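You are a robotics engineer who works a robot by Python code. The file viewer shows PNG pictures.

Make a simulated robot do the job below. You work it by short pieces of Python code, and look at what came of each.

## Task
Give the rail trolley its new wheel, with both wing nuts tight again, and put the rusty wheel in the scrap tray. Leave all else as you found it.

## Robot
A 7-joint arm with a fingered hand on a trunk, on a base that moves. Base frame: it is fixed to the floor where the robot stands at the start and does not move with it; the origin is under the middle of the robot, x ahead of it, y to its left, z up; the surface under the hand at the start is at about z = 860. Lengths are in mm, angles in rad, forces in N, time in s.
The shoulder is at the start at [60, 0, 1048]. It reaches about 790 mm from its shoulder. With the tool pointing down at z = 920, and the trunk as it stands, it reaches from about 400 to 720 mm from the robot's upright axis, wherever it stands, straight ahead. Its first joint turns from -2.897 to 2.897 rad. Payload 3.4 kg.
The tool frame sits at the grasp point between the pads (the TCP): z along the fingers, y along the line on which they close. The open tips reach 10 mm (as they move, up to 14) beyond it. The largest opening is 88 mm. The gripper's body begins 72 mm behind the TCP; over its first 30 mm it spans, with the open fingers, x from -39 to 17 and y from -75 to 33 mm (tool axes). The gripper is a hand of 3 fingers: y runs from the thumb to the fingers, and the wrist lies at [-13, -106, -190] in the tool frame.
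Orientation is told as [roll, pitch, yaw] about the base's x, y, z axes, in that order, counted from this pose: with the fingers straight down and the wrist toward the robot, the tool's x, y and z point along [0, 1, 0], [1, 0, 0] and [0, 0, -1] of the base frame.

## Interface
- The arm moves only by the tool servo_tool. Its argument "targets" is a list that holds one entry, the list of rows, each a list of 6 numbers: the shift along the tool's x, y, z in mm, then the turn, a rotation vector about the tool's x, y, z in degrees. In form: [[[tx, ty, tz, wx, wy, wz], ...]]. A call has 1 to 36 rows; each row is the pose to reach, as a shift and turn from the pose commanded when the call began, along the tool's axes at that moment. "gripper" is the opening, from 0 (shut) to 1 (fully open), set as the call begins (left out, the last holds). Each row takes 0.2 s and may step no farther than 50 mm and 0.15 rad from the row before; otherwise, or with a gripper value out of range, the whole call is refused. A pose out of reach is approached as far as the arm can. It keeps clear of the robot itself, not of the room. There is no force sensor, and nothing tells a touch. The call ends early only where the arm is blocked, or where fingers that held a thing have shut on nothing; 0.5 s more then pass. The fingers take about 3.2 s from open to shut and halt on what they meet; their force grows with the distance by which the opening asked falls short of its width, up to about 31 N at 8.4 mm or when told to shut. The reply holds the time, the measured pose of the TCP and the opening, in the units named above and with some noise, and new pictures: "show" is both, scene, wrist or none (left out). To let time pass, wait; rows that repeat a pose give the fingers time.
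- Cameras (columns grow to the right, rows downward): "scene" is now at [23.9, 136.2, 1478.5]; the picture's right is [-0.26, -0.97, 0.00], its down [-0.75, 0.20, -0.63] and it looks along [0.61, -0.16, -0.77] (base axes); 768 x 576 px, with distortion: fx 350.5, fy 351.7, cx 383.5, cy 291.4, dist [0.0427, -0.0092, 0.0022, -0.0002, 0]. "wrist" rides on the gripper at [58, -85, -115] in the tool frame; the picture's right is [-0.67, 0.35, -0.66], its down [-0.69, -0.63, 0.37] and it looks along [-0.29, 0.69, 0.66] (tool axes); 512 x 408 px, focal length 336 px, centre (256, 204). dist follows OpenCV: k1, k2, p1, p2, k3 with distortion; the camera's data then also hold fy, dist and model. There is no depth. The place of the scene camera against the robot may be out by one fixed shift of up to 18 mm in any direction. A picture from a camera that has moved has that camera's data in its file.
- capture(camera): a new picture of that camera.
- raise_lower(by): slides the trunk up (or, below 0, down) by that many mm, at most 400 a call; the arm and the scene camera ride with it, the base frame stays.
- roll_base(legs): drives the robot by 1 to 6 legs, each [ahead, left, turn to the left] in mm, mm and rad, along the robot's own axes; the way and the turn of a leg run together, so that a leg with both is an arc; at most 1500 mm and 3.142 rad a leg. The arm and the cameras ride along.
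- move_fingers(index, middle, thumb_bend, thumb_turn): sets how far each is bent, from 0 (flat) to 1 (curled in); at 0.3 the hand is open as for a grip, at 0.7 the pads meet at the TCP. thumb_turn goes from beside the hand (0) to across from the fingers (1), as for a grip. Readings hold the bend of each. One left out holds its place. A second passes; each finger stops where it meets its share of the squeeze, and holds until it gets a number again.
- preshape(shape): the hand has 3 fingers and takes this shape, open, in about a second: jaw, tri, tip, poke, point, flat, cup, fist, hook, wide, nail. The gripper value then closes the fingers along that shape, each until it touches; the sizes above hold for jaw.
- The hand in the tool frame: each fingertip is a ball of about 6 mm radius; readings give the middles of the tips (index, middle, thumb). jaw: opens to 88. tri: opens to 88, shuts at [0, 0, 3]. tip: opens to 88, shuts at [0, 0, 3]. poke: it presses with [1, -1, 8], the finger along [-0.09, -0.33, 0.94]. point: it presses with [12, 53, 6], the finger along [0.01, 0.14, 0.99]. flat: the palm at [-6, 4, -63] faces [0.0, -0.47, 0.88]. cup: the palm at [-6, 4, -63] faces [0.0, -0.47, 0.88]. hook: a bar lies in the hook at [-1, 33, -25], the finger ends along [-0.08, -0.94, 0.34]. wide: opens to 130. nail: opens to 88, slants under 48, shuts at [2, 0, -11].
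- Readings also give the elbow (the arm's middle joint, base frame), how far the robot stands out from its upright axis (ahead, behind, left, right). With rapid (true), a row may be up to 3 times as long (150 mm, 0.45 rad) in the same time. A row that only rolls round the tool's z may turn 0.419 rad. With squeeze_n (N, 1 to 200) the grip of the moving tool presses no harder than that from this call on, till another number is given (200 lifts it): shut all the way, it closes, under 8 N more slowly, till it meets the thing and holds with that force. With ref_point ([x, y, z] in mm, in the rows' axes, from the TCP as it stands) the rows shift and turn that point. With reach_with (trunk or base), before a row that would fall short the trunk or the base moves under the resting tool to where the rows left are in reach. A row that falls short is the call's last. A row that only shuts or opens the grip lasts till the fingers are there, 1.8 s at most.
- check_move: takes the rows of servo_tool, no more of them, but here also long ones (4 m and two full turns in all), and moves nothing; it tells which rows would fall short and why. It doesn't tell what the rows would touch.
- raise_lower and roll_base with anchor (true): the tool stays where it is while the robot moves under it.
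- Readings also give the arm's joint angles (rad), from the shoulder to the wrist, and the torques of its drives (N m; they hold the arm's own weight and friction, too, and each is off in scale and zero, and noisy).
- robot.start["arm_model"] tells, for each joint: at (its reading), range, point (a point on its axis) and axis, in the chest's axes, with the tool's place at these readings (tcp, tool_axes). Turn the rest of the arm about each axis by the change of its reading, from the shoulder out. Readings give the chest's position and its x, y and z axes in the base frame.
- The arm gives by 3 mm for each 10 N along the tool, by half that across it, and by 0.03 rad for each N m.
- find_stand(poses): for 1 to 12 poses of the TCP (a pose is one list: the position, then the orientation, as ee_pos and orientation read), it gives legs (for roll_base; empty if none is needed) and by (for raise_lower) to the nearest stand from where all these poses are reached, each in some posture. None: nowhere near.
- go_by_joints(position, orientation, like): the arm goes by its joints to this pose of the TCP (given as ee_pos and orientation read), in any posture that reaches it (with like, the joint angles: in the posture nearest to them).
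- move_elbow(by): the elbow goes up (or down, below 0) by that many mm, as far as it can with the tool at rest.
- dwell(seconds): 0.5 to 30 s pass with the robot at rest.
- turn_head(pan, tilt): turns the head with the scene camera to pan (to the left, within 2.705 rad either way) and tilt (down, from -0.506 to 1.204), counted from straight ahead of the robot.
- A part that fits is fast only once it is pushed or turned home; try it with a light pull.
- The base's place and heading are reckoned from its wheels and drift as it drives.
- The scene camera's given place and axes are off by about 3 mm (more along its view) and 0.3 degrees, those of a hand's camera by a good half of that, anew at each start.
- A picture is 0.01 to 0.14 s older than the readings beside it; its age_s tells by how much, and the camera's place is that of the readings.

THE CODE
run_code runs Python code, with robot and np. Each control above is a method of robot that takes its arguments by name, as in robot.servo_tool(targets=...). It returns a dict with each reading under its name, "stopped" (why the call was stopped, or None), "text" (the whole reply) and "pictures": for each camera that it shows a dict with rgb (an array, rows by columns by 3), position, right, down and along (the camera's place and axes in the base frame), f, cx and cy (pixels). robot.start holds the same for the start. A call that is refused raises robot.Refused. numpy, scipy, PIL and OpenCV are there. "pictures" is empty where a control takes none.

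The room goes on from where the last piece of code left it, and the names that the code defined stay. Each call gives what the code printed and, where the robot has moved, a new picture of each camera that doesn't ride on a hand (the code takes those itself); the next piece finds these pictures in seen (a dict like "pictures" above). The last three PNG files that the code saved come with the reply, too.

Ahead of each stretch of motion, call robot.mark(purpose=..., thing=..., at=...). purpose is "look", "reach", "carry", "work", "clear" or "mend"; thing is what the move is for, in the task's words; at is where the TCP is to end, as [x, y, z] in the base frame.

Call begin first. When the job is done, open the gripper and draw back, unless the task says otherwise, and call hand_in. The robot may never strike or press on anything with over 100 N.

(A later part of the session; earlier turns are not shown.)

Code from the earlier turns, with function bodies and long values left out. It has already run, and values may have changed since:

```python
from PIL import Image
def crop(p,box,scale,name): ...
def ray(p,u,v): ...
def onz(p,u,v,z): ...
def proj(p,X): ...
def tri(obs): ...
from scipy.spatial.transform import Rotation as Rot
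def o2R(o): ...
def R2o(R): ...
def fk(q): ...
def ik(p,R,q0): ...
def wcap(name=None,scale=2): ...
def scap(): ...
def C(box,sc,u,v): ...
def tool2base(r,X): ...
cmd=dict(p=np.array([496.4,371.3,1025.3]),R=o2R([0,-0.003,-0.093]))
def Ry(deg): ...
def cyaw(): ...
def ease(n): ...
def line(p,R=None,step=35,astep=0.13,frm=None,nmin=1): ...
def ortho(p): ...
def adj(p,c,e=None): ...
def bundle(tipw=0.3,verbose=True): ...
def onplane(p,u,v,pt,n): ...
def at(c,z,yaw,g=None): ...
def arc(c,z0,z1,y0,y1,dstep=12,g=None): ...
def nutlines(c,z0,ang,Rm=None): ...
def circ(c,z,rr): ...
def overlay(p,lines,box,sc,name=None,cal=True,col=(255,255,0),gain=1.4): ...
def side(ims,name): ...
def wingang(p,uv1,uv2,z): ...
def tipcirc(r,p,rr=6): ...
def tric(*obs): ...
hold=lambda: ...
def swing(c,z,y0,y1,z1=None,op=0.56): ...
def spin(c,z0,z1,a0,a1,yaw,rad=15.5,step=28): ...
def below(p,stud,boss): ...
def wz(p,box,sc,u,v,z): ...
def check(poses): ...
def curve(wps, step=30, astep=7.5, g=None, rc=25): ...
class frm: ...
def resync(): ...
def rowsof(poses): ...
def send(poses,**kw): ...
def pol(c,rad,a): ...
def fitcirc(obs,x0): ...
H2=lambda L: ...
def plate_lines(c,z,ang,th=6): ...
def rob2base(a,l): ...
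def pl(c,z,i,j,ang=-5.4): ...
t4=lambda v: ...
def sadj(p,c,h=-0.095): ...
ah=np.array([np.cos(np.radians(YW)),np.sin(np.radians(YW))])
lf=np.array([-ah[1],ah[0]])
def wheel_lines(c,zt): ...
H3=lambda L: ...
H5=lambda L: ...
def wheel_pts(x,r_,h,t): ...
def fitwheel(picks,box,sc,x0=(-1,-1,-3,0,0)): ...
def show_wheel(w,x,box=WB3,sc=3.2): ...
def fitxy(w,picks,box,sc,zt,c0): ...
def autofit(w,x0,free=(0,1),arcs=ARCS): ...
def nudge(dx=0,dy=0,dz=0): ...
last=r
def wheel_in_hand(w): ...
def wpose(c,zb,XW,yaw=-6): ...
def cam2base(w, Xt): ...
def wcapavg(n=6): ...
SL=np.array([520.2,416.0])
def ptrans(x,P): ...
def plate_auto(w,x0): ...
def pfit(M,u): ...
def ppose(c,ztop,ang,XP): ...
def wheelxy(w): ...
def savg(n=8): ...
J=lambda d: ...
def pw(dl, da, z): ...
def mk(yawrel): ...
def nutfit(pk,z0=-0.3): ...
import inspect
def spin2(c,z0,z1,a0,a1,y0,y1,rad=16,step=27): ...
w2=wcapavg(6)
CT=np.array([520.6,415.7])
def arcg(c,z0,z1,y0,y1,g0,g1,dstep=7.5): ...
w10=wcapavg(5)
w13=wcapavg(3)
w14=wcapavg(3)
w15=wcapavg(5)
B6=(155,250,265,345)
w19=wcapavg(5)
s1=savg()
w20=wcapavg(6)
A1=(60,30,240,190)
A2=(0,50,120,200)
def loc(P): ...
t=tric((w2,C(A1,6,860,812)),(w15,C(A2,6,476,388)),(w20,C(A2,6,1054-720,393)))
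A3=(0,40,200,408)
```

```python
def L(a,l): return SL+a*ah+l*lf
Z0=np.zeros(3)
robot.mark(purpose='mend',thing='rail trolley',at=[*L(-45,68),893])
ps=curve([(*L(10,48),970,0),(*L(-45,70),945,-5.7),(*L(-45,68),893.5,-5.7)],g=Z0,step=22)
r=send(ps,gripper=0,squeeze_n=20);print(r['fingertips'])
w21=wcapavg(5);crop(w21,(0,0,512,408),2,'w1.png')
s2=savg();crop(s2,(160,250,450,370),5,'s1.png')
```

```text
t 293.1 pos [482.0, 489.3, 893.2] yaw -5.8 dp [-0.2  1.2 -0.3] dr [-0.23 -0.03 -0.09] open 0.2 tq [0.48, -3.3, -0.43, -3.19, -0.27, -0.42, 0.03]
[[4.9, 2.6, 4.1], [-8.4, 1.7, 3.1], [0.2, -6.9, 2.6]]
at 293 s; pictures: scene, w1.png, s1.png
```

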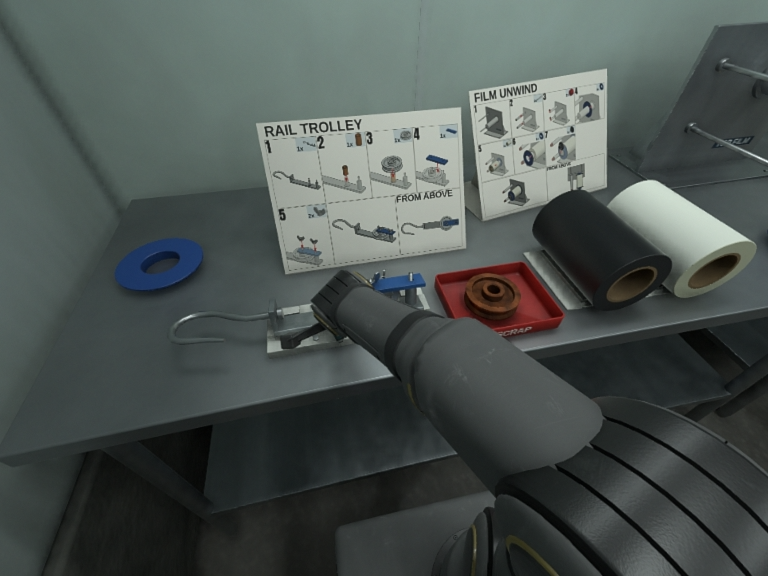

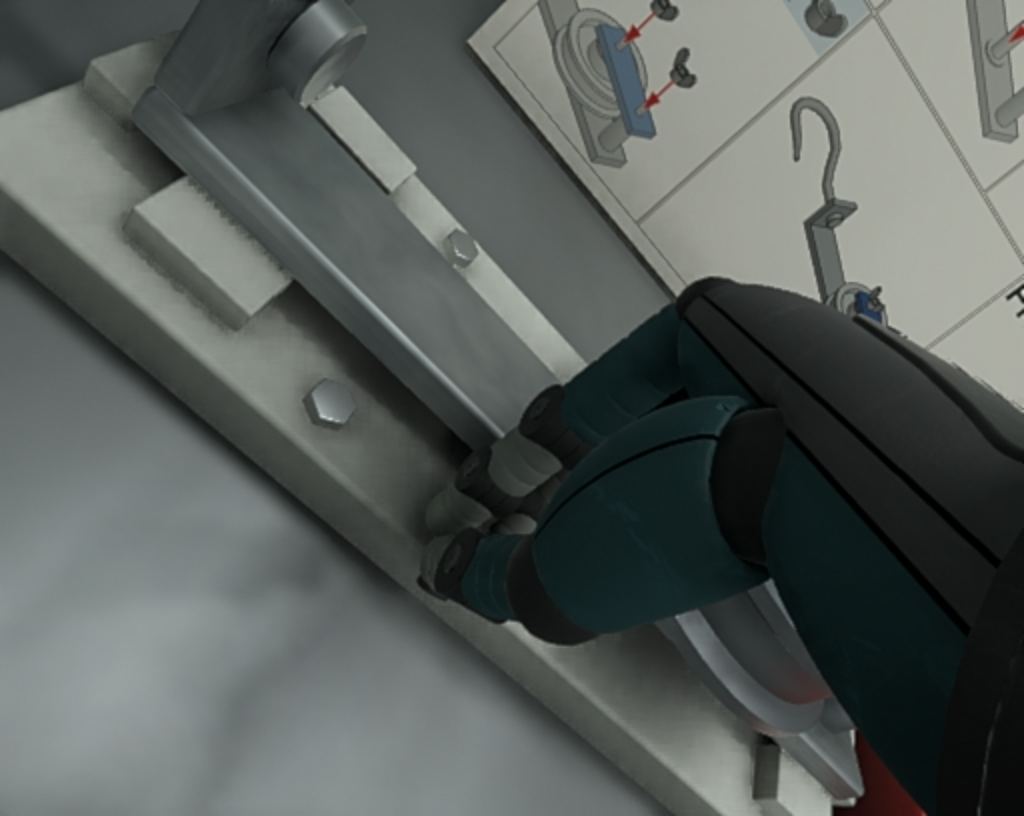

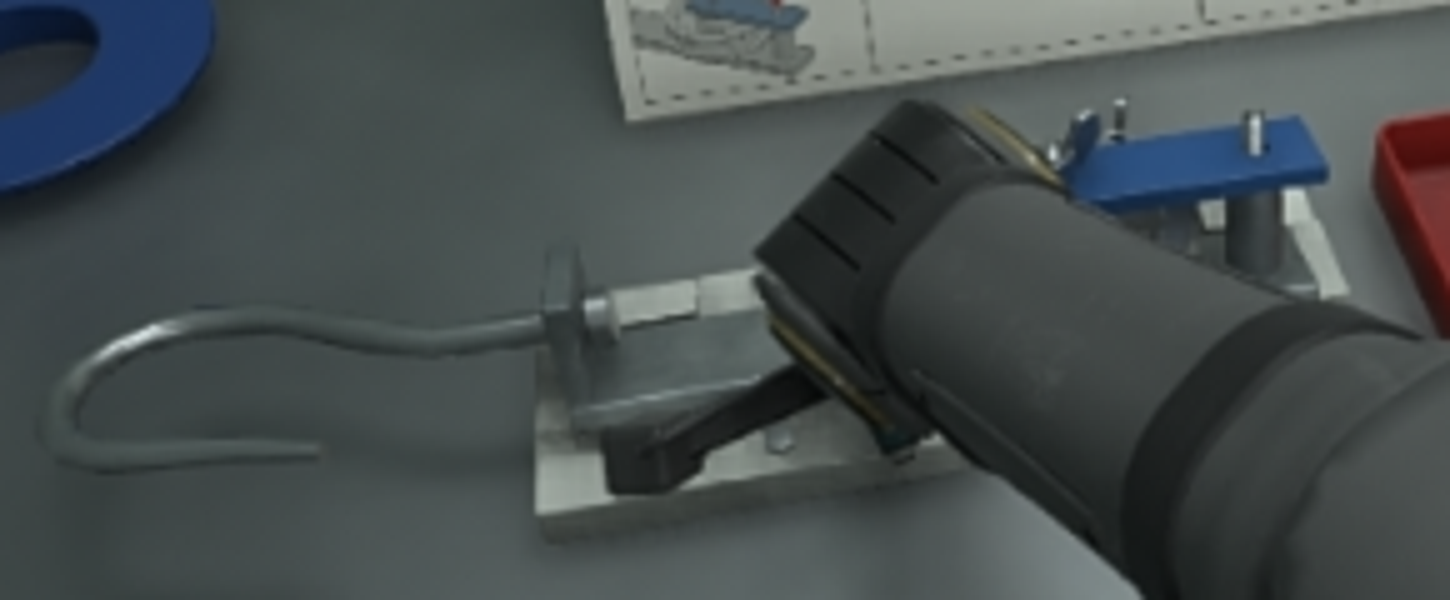

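```python
r=send(line(*at(L(-22,68),893,-5.7,Z0),step=4));print(r['fingertips'])
w22=wcapavg(4);crop(w22,(0,0,512,408),2,'w1.png')
s3=savg();crop(s3,(160,250,450,370),5,'s1.png')
```

```text
t 295.4 pos [503.0, 485.3, 894.6] yaw -5.8 dp [-2.1 -0.5  1.6] dr [-0.29 -0.03 -0.09] open 0.2 tq [1.14, -3.72, -1.06, -3.69, -0.54, -0.86, 0.04]
[[4.1, -3.4, 2.2], [-8.9, -2.9, 1.0], [-1.0, -8.5, 3.0]]
at 295 s; pictures: scene, w1.png, s1.png
```

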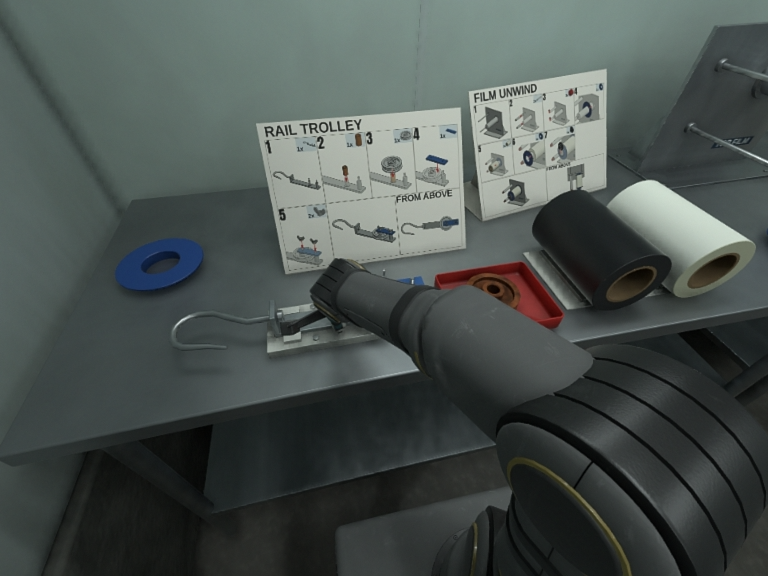

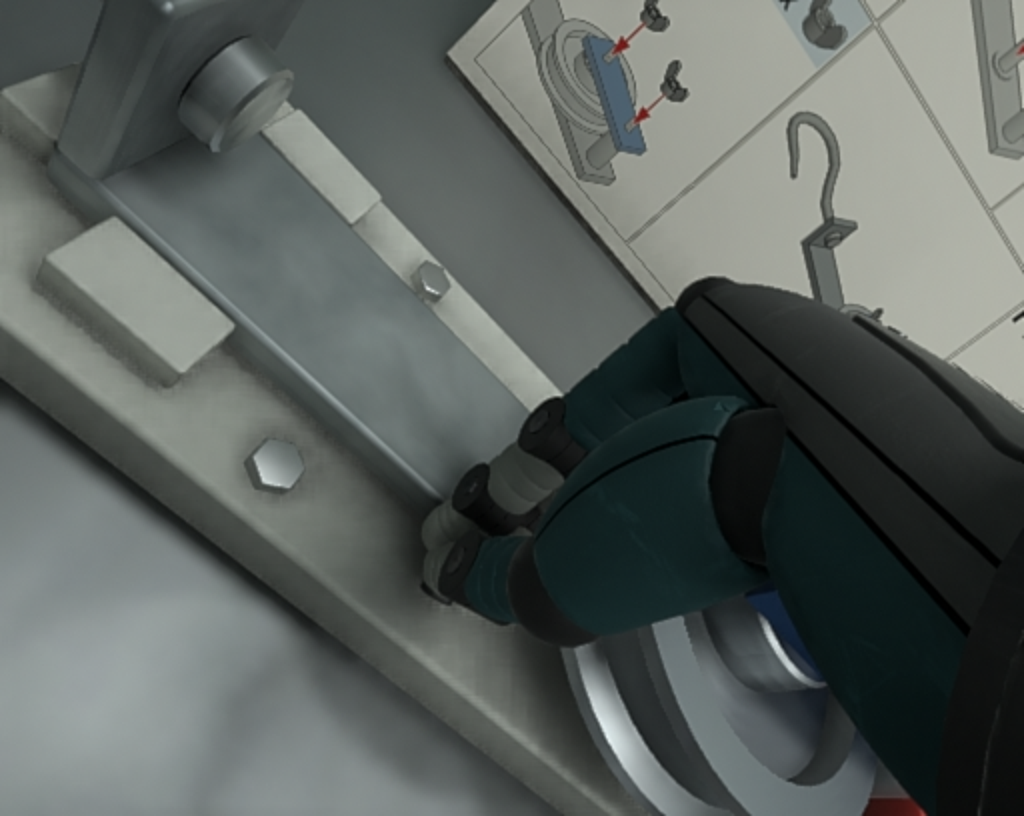

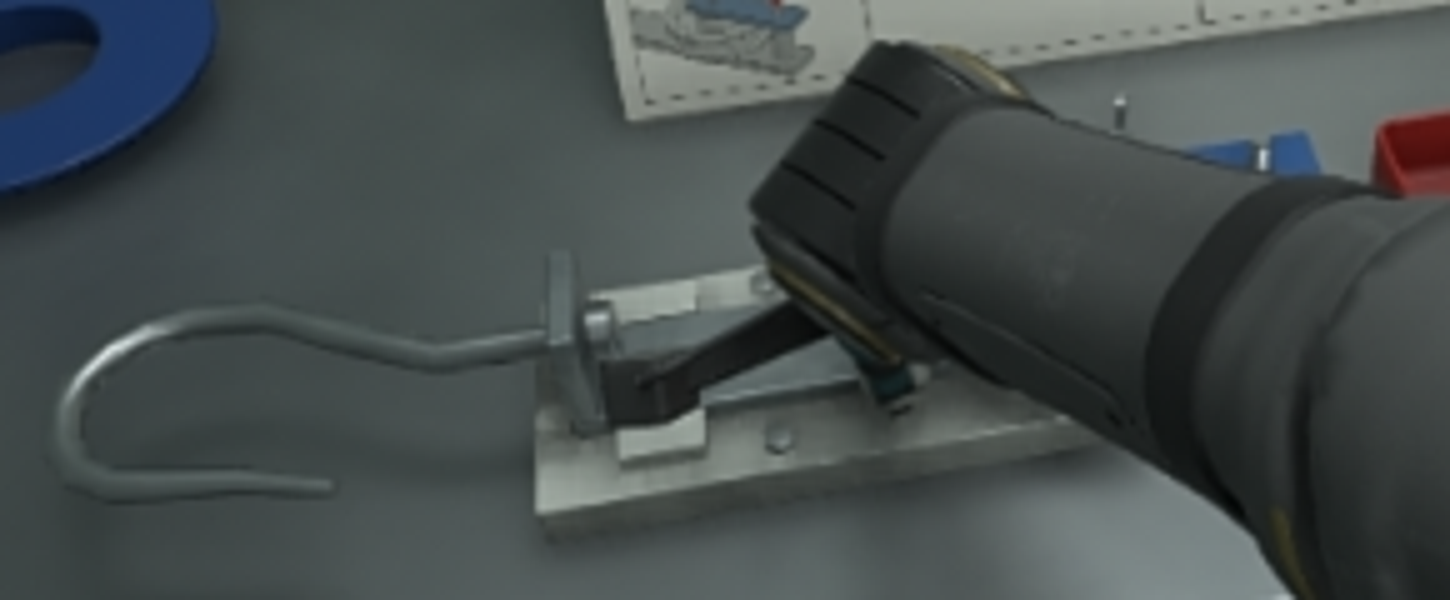

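```python
robot.mark(purpose='reach',thing='left wing nut',at=[*CT,978])
r=send(curve([(*L(-42,68),897,-5.7),(*L(-38,66),925,-5.7)],g=Z0,step=18,rc=12),quiet=True)
r=send(curve([(*L(-25,55),975,-5.7),(*L(0,-6),978,-5.7)],g=Z0,step=25),gripper=0.56);print(r['fingertips'])
w23=wcapavg(6);crop(w23,(0,0,512,408),2,'w1.png')
s4=savg();crop(s4,(160,250,450,370),5,'s1.png')
```

```text
t 298.4 pos [519.1, 409.8, 977.3] yaw -5.7 dp [-0.5 -0.2 -0.7] dr [-0.22  0.08  0.03] open 48.6 tq [0.34, -6.51, -0.54, -3.24, -0.04, -0.48, -0.02]
[[5.4, 31.1, 3.2], [-9.7, 30.2, 2.3], [-0.1, -31.3, 1.5]]
at 298 s; pictures: scene, w1.png, s1.png
```

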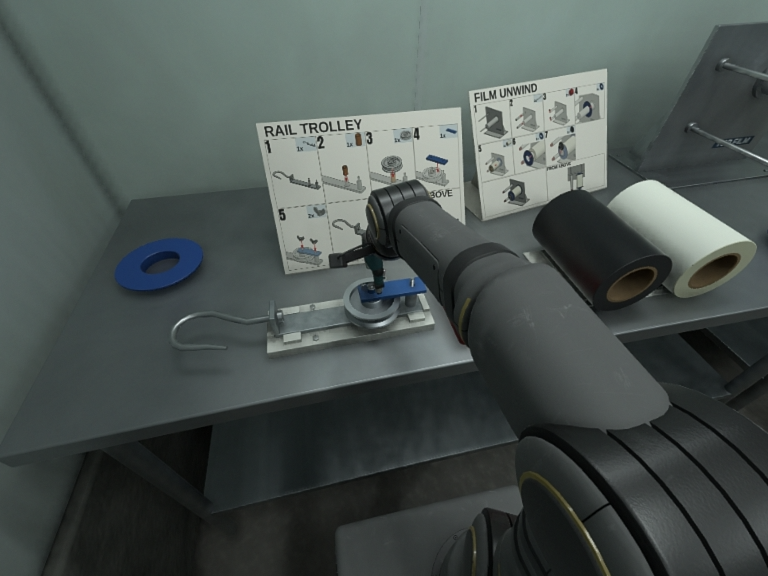

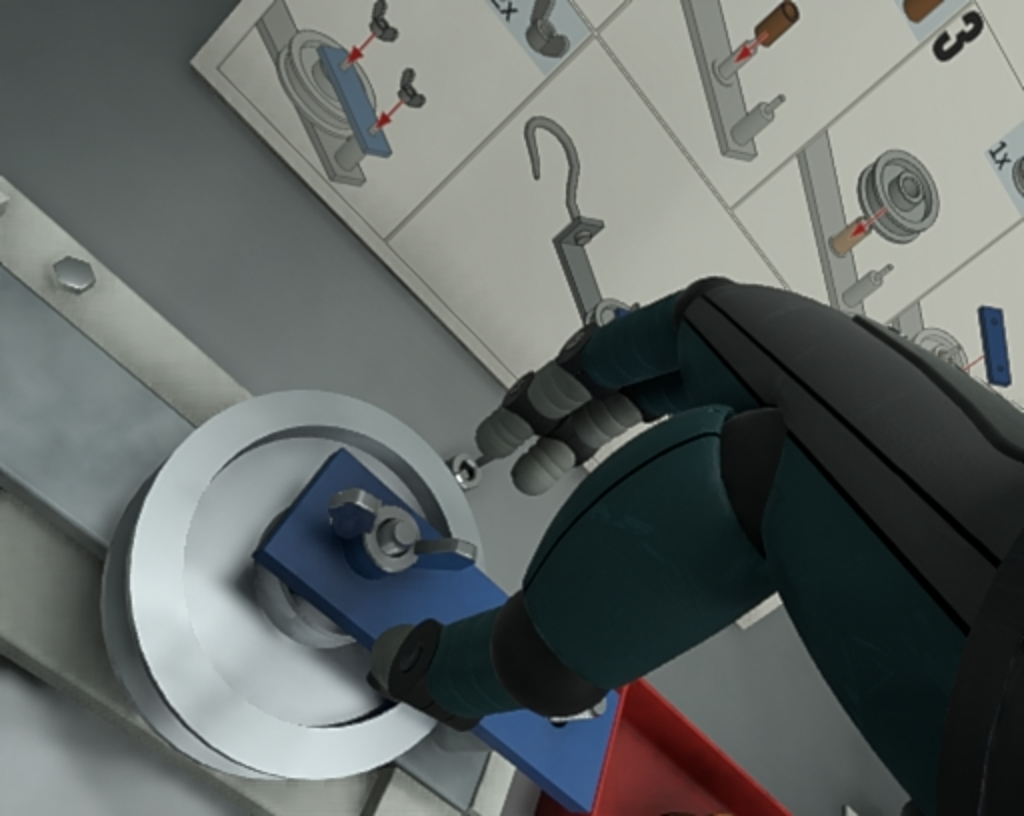

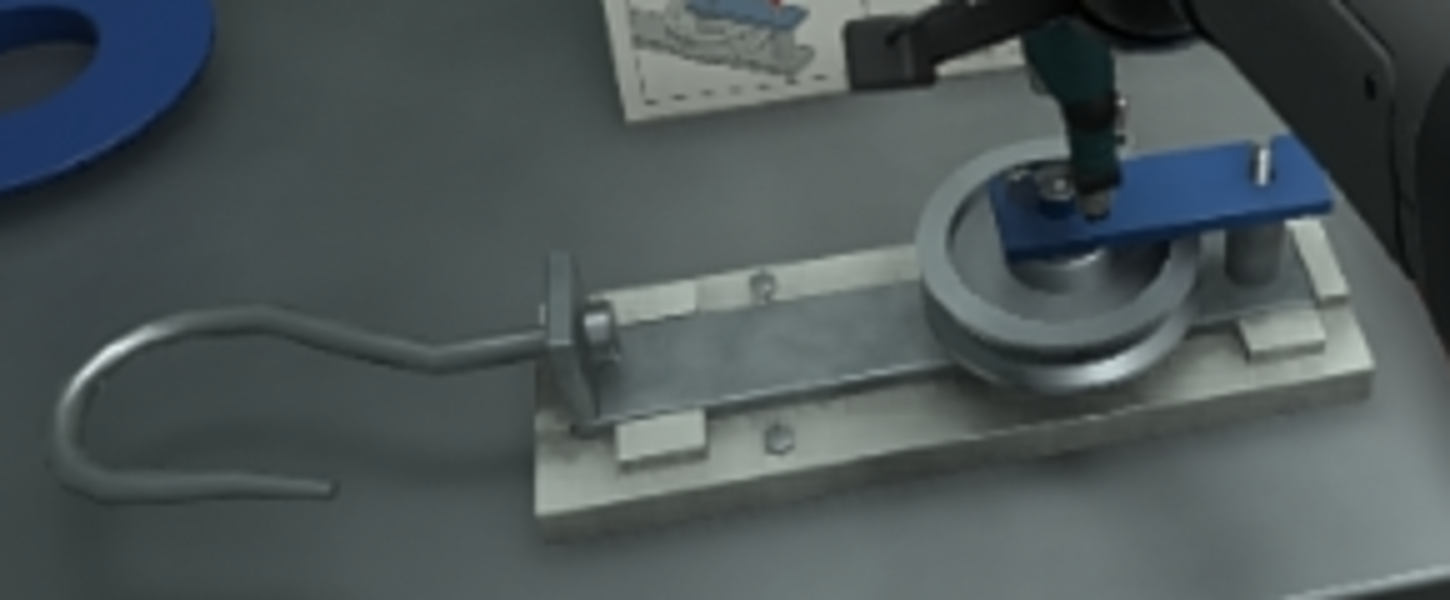

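```python
B9=(150,225,250,305)
overlay(w23,[],B9,12,'o1.png',gain=1.9)
side([overlay(w23,nutlines(SL+[0.8,0],940.0,a),B9,5,gain=1.9) for a in (-5,3,10)],'o.png')
```

```text
at 298 s; pictures: o1.png, o.png
```

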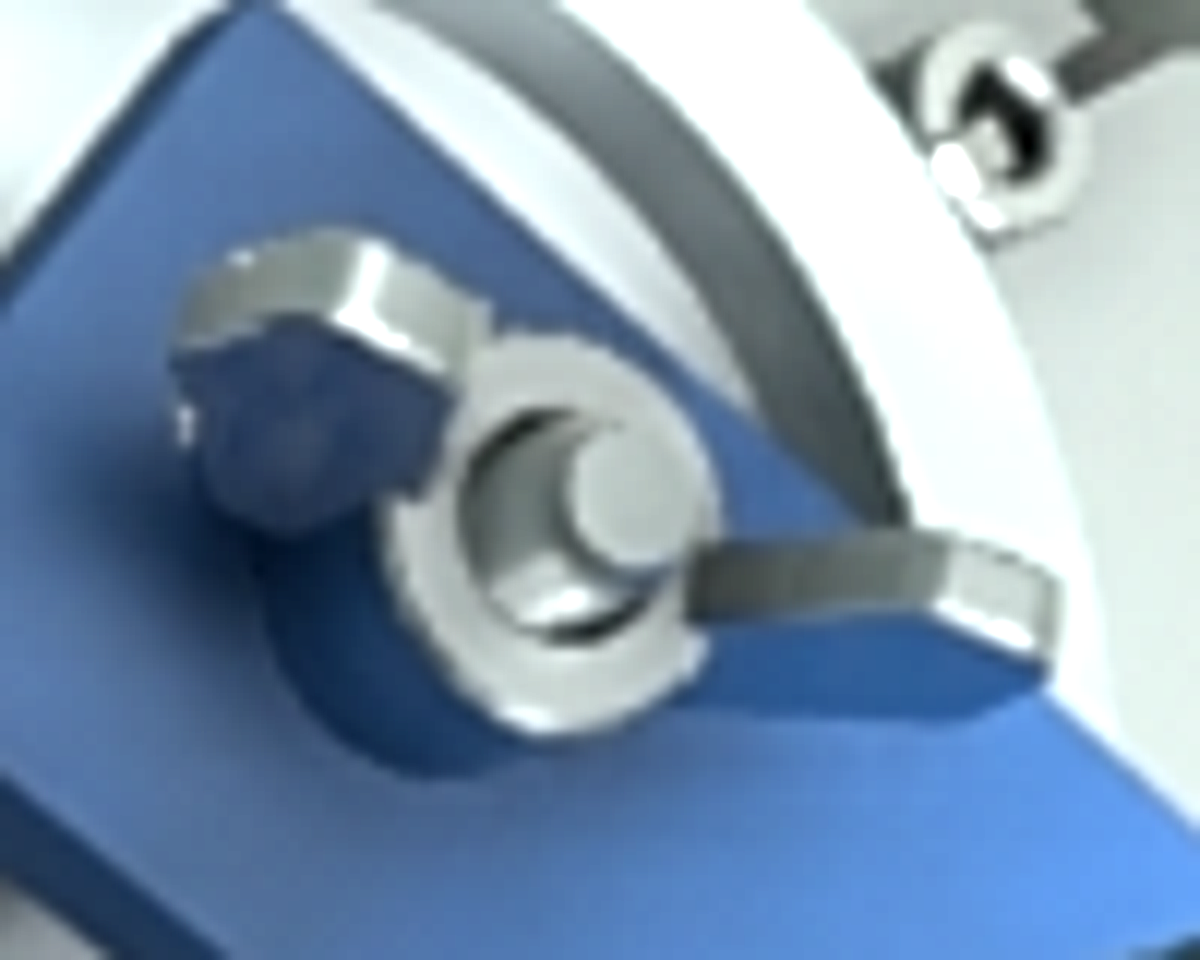

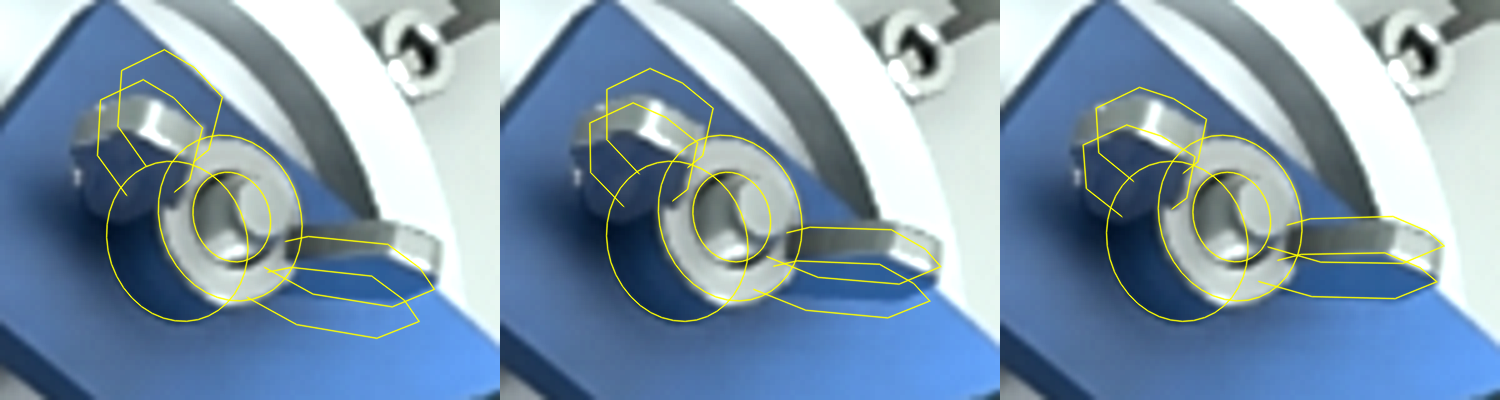

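```python
print(below(w23,C(B9,12,634,494),C(B9,12,562,526)))
print(wingang(w23,C(B9,12,415,305),C(B9,12,995,590),962.3))
BB=(170,205,310,355)
S13=wz(w13,BB,5,1171-700,265,955.4);S14=wz(w14,BB,5,1166-700,252,955.4);print(S13,S14)
B10=(210,230,290,290)
a=[overlay(w13,nutlines(S13,939.7,an),B10,6,gain=2.0) for an in (10,16,22)]
b=[overlay(w14,nutlines(S14,939.7,an),B10,6,gain=2.0) for an in (4,10,16)]
Image.fromarray(np.vstack([np.hstack(a),np.hstack(b)])).save('o.png')
```

```text
(array([521.1, 415.5, 955.4]), array([5.51]), array([-0.02, -0.04]))
(np.float64(11.008396370526214), np.float64(29.058569828251308), array([520.758, 415.918, 962.3  ]))
[521.7 414.2 955.4] [522.3 414.1 955.4]
at 298 s; pictures: o.png
```

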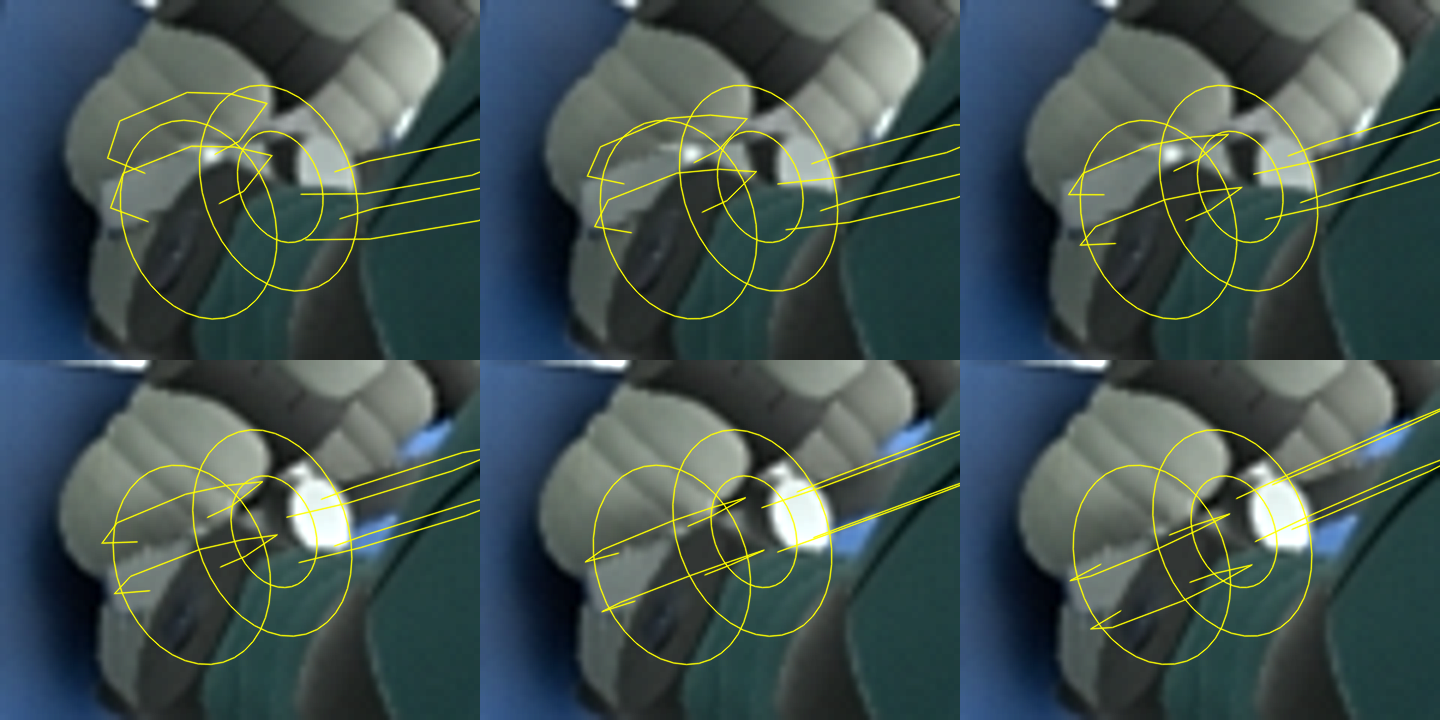

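```python
r=robot.move_fingers(index=0.35,middle=0.56,thumb_bend=0.58,thumb_turn=0.82);print(r['fingertips'],r['bend'])
w24=wcapavg(3);crop(w24,(0,0,512,408),2,'w1.png')
```

```text
[[5.2, 44.5, 4.3], [-9.7, 20.6, 3.5], [19.8, -22.2, 1.1]] [0.35, 0.56, 0.52, 0.86]
at 300 s; pictures: scene, w1.png
```

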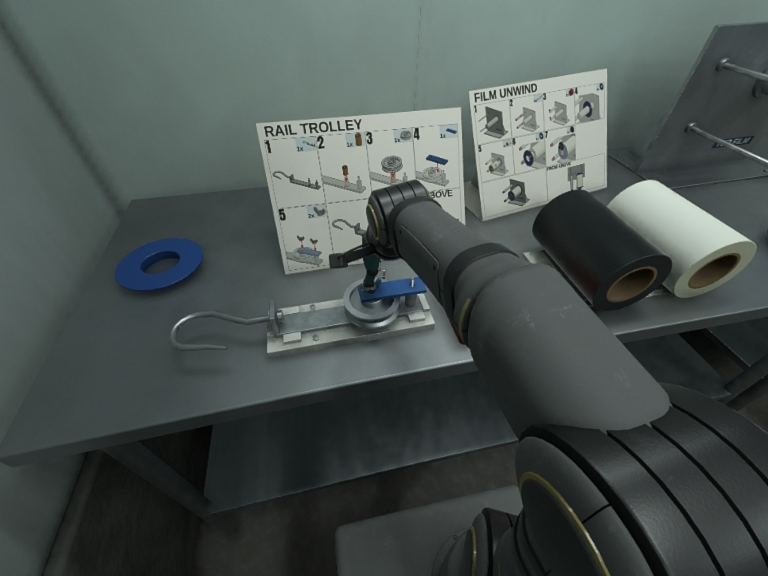

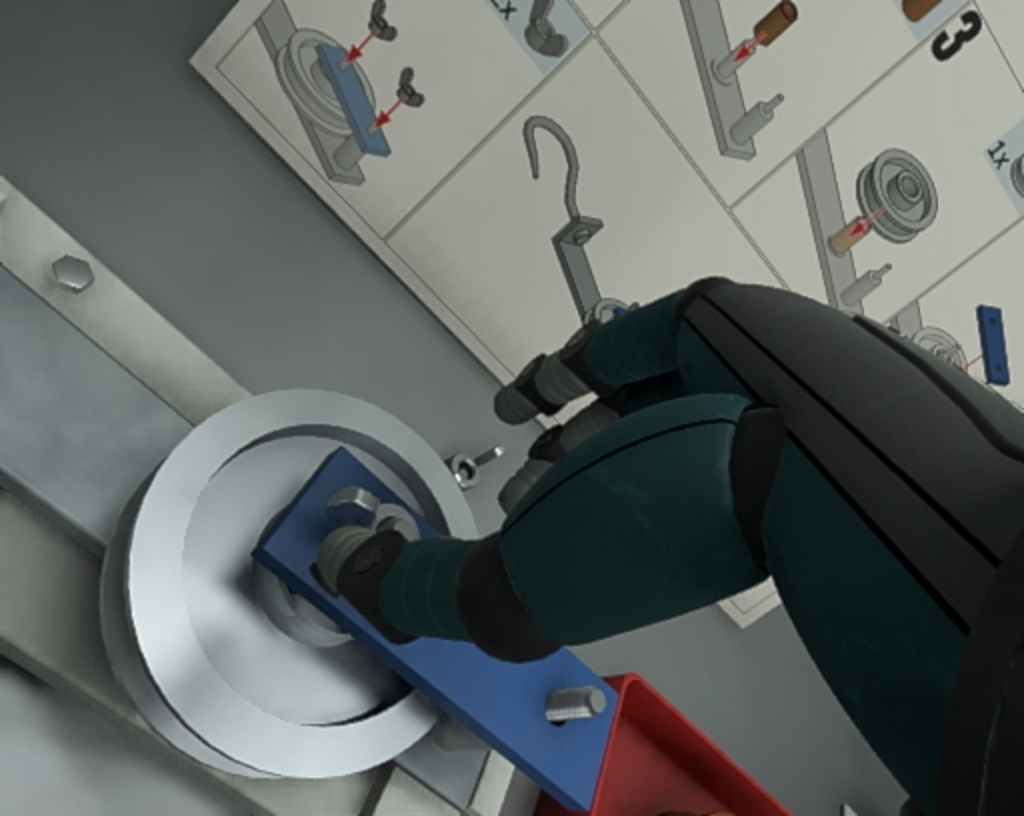

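```python
CT=np.array([521.2,415.6]);GK=np.array([5.0,0,0])
robot.mark(purpose='reach',thing='left wing nut',at=list(at(CT,957,8,GK)[0]))
r=send(line(*at(CT,957.3,8,GK),step=8));print(r['fingertips'],r['bend'])
w25=wcapavg(4);overlay(w25,nutlines(CT,939.8,11),(140,200,300,340),6,'o1.png',gain=1.8)
```

```text
t 301.2 pos [522.6, 409.7, 958.4] yaw 7.8 dp [ 0.7 -0.9  1.1] dr [ 0.11 -0.39 -0.15] open 54.4 tq [0.18, -6.73, -0.33, -3.21, 0.17, -0.42, -0.04]
[[5.0, 44.9, 3.1], [-9.7, 20.6, 3.5], [19.8, -22.2, 1.1]] [0.35, 0.56, 0.52, 0.86]
at 301 s; pictures: scene, o1.png
```

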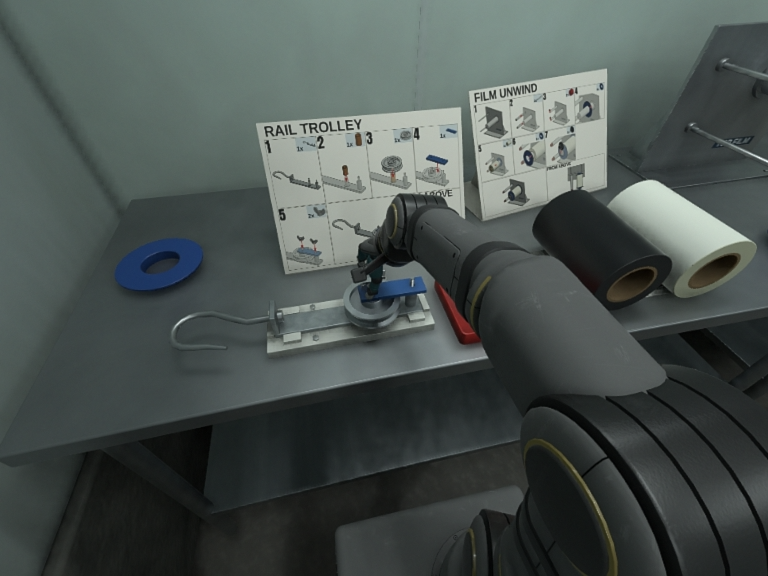

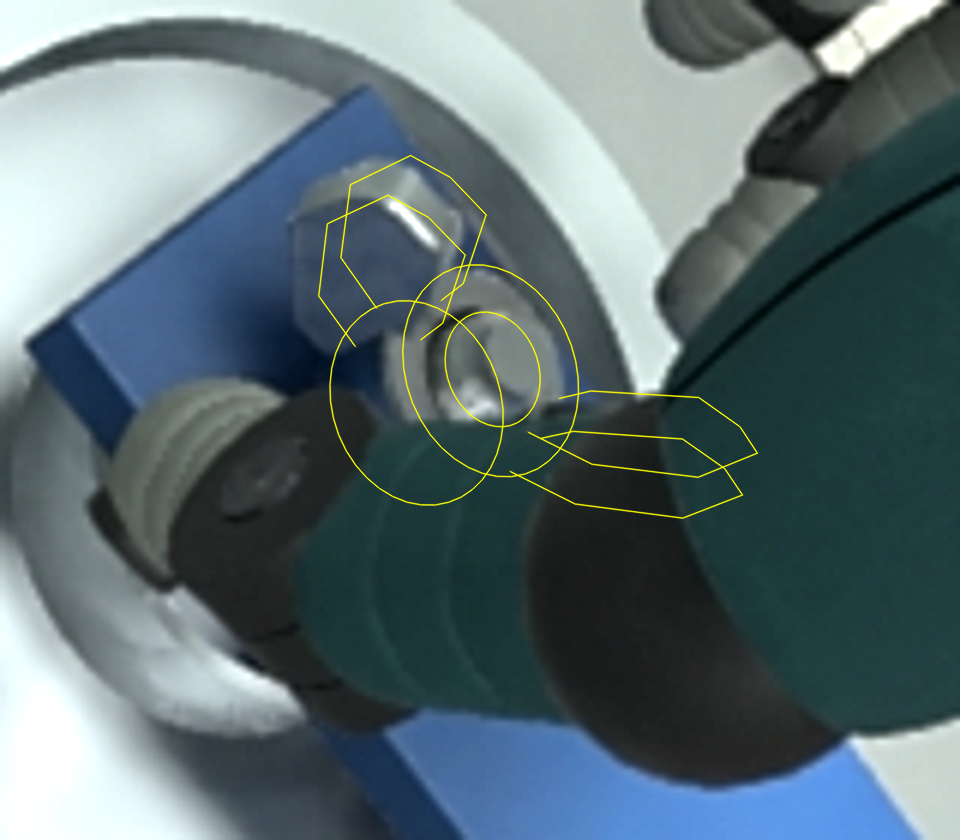

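```python
robot.mark(purpose='work',thing='left wing nut',at=list(cmd['p']))
r=robot.move_fingers(middle=0.76,thumb_bend=0.79);print(r['fingertips'],r['bend'],r['ee_pos'],r['orientation'],r['joint torques'])
w26=wcapavg(4);side([overlay(w,[],(140,200,300,340),4.5,gain=1.8) for w in (w25,w26)],'o1.png')
```

```text
[[5.0, 44.9, 3.1], [-12.1, 8.1, -0.5], [16.2, -4.2, 0.3]] [0.35, 0.71, 0.76, 0.92] [520.7, 411.9, 957.4] [0.002, -0.004, 0.15] [1.31, -6.57, -1.64, -4.36, -0.02, -1.21, 0.21]
at 302 s; pictures: scene, o1.png
```

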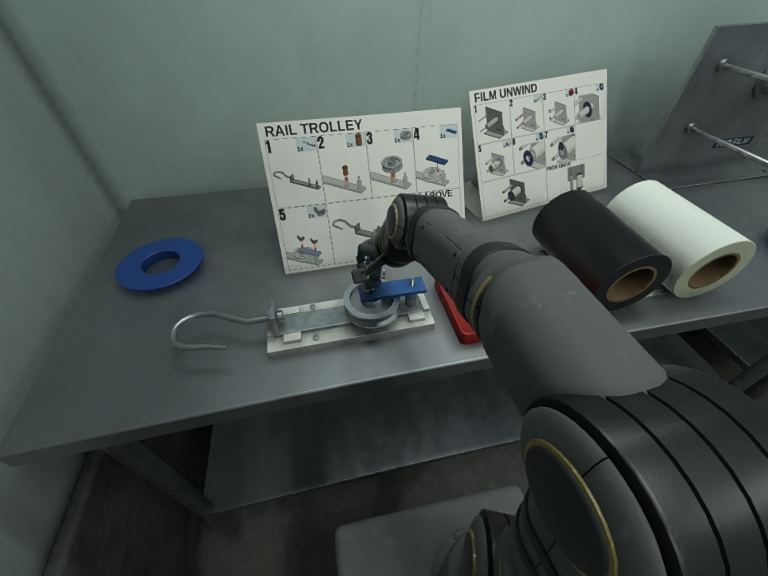

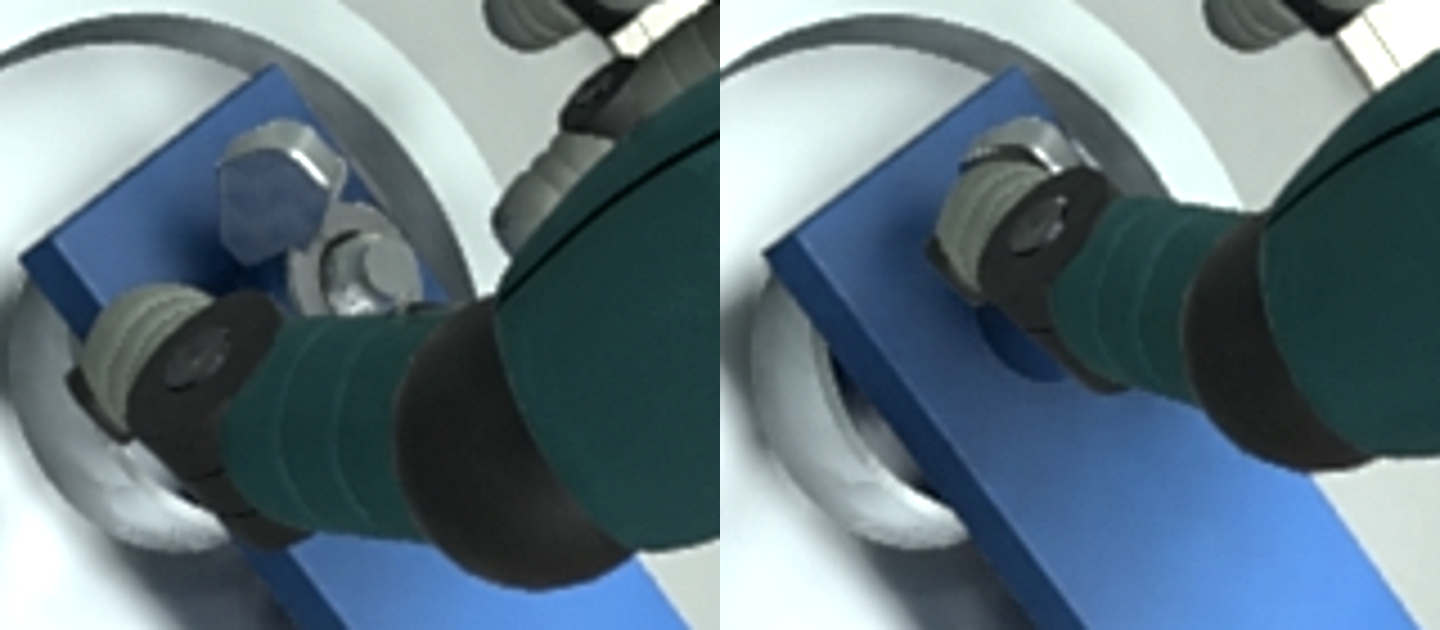

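```python
AM=robot.start['arm_model'];print(AM)
rr26=r
def jac(r):
    q=np.array(r['joint angles']);js=AM['joints'] if 'joints' in AM else None
    R=np.eye(3);t=np.zeros(3);P=[];A=[]
    for j,qi in zip(js,q):
        p=R@np.array(j['point'])+t;a=R@np.array(j['axis']);a/=np.linalg.norm(a);P.append(p);A.append(a)
        Rj=Rot.from_rotvec(a*(qi-j['at'])).as_matrix();t=Rj@(t-p)+p;R=Rj@R
    tcp=R@np.array(AM['tcp'])+t
    Rc=np.array(r['chest axes']).T;pc=np.array(r['chest position'])
    return np.array([Rc@p+pc for p in P]),np.array([Rc@a for a in A]),Rc@tcp+pc
def wrench(r,t0,ref):
    P,A,tcp=jac(r);ref=np.array(ref)+tcp-np.array(r['ee_pos'])
    J=np.hstack([np.cross(A,(ref-P)/1000),A]);d=np.array(r['joint torques'])-t0
    W=1/np.array([.3,.4,.3,.15,.08,.06,.03])
    w,*_=np.linalg.lstsq(J*W[:,None],d*W,rcond=None)
    sd=np.sqrt(np.diag(np.linalg.inv((J*W[:,None]).T@(J*W[:,None]))))
    return w.round(2),sd.round(2),(J@w-d).round(2)
print(wrench(rr26,last['joint torques'],[*CT,955]))
```

```text
{'at': [0.05603, -0.18151, 0.07854, 1.84429, -0.00209, 0.8327, 0.02688], 'range': [[-2.86234, 2.86234], [-1.46608, 2.05949], [-2.56563, 2.56563], [0.03491, 2.56563], [-2.86234, 2.86234], [-2.00713, 2.00713], [-3.00197, 3.00197]], 'point': [[60.5, -0.5, -153.2], [60.6, -0.6, 0.3], [46.5, 0.2, 77.2], [47.4, 2.7, 262.6], [149.6, 5.2, 287.5], [359.8, 9.4, 267.8], [401.9, 9.5, 211.9]], 'axis': [[-0.0005, 0.0006, -1.0], [0.056, 0.9984, 0.0005], [-0.1797, 0.0096, 0.9837], [-0.0213, 0.9997, -0.0136], [0.9955, 0.02, -0.0929], [-0.0215, 0.9996, -0.0157], [0.6013, 0.0004, -0.799]], 'slides': [False, False, False, False, False, False, False], 'tcp': [465.6, 22.2, 78.0], 'tool_axes': [[-0.0001, 1.0, 0.0005], [1.0, 0.0001, -0.0006], [-0.0006, 0.0005, -1.0]]}
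Traceback (most recent call last):
  File "code148", line 19, in <module>
    print(wrench(rr26,last['joint torques'],[*CT,955]))
          ~~~~~~^^^^^^^^^^^^^^^^^^^^^^^^^^^^^^^^^^^^^^
  File "code148", line 13, in wrench
    P,A,tcp=jac(r);ref=np.array(ref)+tcp-np.array(r['ee_pos'])
            ~~~^^^
  File "code148", line 6, in jac
    for j,qi in zip(js,q):
                ~~~^^^^^^
TypeError: 'NoneType' object is not iterable
at 302 s; pictures: none, as the robot has not moved
```

```python
def jac(r):
    q=np.array(r['joint angles'])
    R=np.eye(3);t=np.zeros(3);P=[];A=[]
    for pt,ax,a0,qi in zip(AM['point'],AM['axis'],AM['at'],q):
        p=R@np.array(pt)+t;a=R@np.array(ax);a/=np.linalg.norm(a);P.append(p);A.append(a)
        Rj=Rot.from_rotvec(a*(qi-a0)).as_matrix();t=Rj@(t-p)+p;R=Rj@R
    tcp=R@np.array(AM['tcp'])+t
    Rc=np.array(r['chest axes']).T;pc=np.array(r['chest position'])
    return np.array([Rc@p+pc for p in P]),np.array([Rc@a for a in A]),Rc@tcp+pc
T0=np.array(last['joint torques']);print(T0,jac(rr26)[2])
print(wrench(rr26,T0,[*CT,955]))
```

```text
[ 0.18 -6.73 -0.33 -3.21  0.17 -0.42 -0.04] [520.845 412.355 957.203]
(array([ 5.46, -1.64,  0.71, -0.17,  0.51, -0.38]), array([1.83, 0.69, 0.55, 0.2 , 0.35, 0.14]), array([ 0.1 , -0.01,  0.1 ,  0.  ,  0.  ,  0.  , -0.  ]))
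at 302 s; pictures: none, as the robot has not moved
```

```python
def wrench(r,t0,ref):
    P,A,tcp=jac(r);ref=np.array(ref)+tcp-np.array(r['ee_pos'])
    J=np.hstack([np.cross(A,(ref-P)/1000),A]);d=np.array(r['joint torques'])-t0
    J=np.vstack([J,np.eye(6)[3:5]]);d=np.r_[d,0,0]
    W=1/np.array([.3,.4,.3,.15,.08,.06,.04,.06,.06])
    w,*_=np.linalg.lstsq(J*W[:,None],d*W,rcond=None)
    sd=np.sqrt(np.diag(np.linalg.inv((J*W[:,None]).T@(J*W[:,None]))))
    return w.round(2),sd.round(2),(J@w-d).round(2)
print(wrench(rr26,T0,[*CT,955]))
GK2=np.array([3.5,1.5,0])
r=send(arcg(CT,957.3,956.0,8,-10,GK,GK2,dstep=4));print(r['fingertips'],r['bend'])
print(wrench(r,np.array([0.25,-6.6,-0.45,-3.23,0.0,-0.46,-0.02]),[*CT,955]))
w27=wcapavg(4);side([overlay(w,[],(140,200,300,340),4.5,gain=1.8) for w in (w26,w27)],'o1.png')
side([overlay(w27,nutlines(CT+[0,0.5],939.8,a),(175,210,245,280),5,gain=2.0) for a in (-10,-3,4,11)],'o.png')
```

```text
(array([ 3.04, -2.08,  0.8 , -0.01,  0.01, -0.35]), array([0.59, 0.4 , 0.54, 0.06, 0.06, 0.06]), array([ 0.18, -0.42, -0.01,  0.09,  0.06, -0.02, -0.01, -0.01,  0.01]))
t 304.1 pos [517.5, 413.2, 958.0] yaw -8.8 dp [-1.6  0.8  2. ] dr [ 0.05 -0.41  1.18] open 36.4 tq [1.2, -3.72, -0.98, -2.23, -0.22, -0.3, 0.38]
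[[5.0, 44.9, 3.1], [-13.4, 11.8, 1.4], [13.9, -6.2, 2.1]] [0.35, 0.67, 0.75, 0.94]
(array([ 3.01, -1.28, -4.49, -0.04,  0.03, -0.54]), array([0.61, 0.4 , 0.55, 0.06, 0.06, 0.06]), array([ 0.22, -1.26, -0.5 ,  0.23,  0.16, -0.06, -0.03, -0.04,  0.03]))
at 304 s; pictures: scene, o1.png, o.png
```

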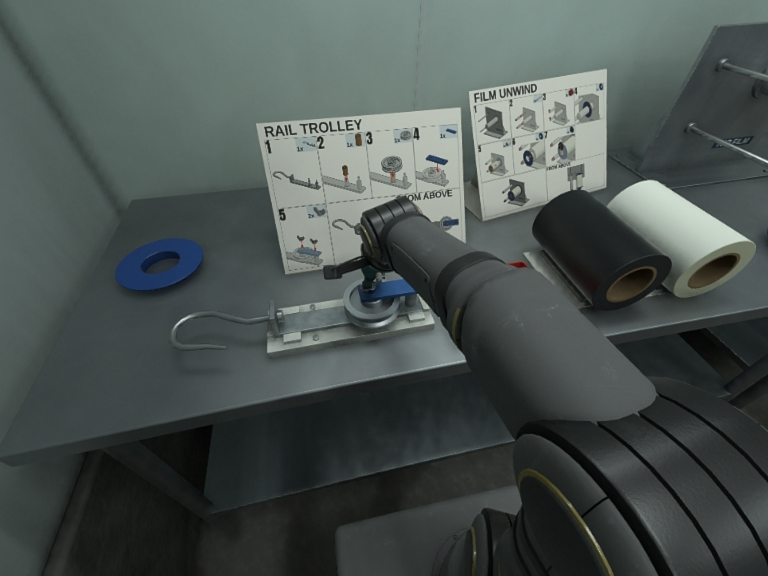

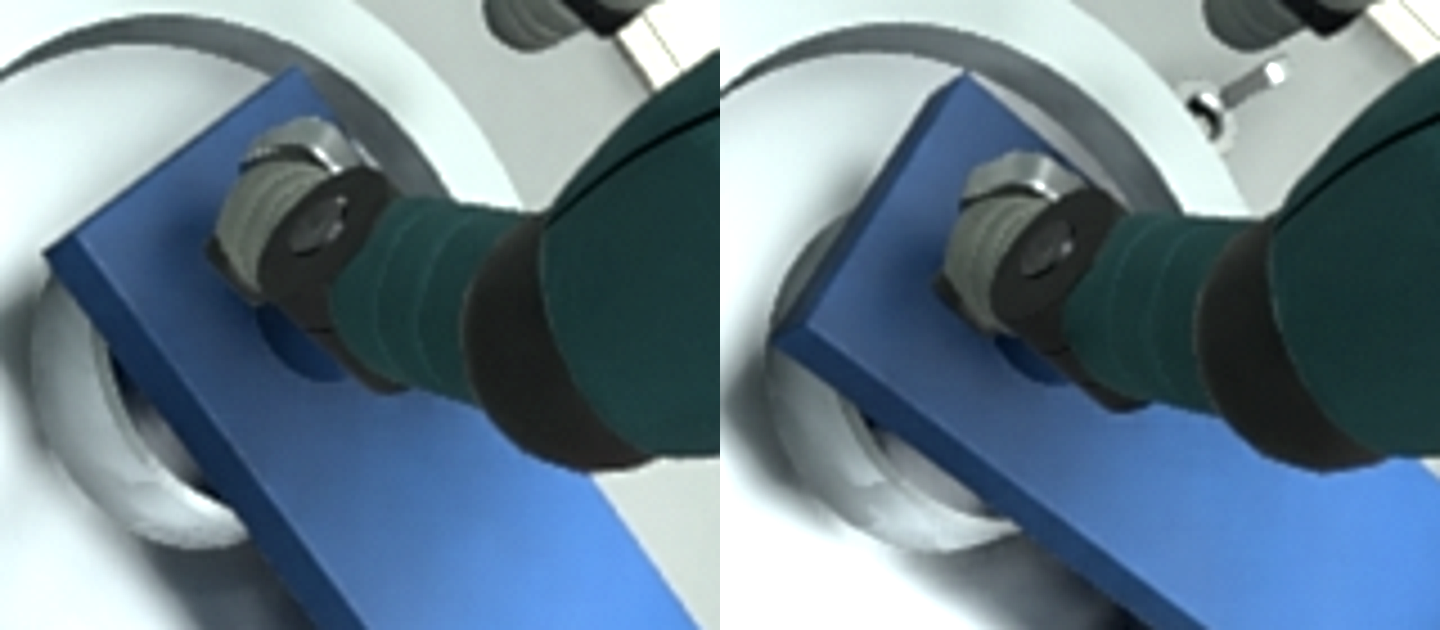

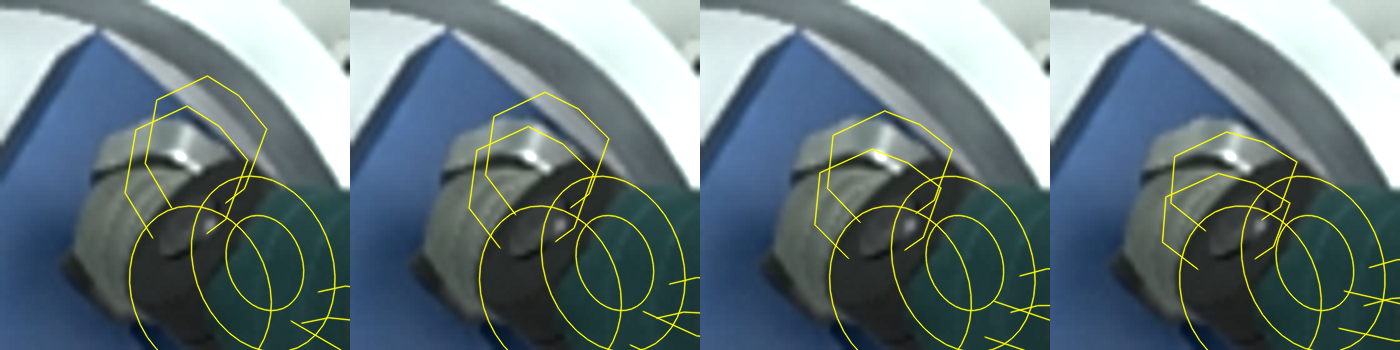

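```python
B11=(145,205,235,295);B12=(120,215,210,305)
side([overlay(w,[],B11,8,gain=2.0) for w in (w25,w26)],'o.png')
side([overlay(w27,[],B11,8,gain=2.0),overlay(w23,[],B12,8,gain=2.0)],'o1.png')
```

```text
at 304 s; pictures: o.png, o1.png
```

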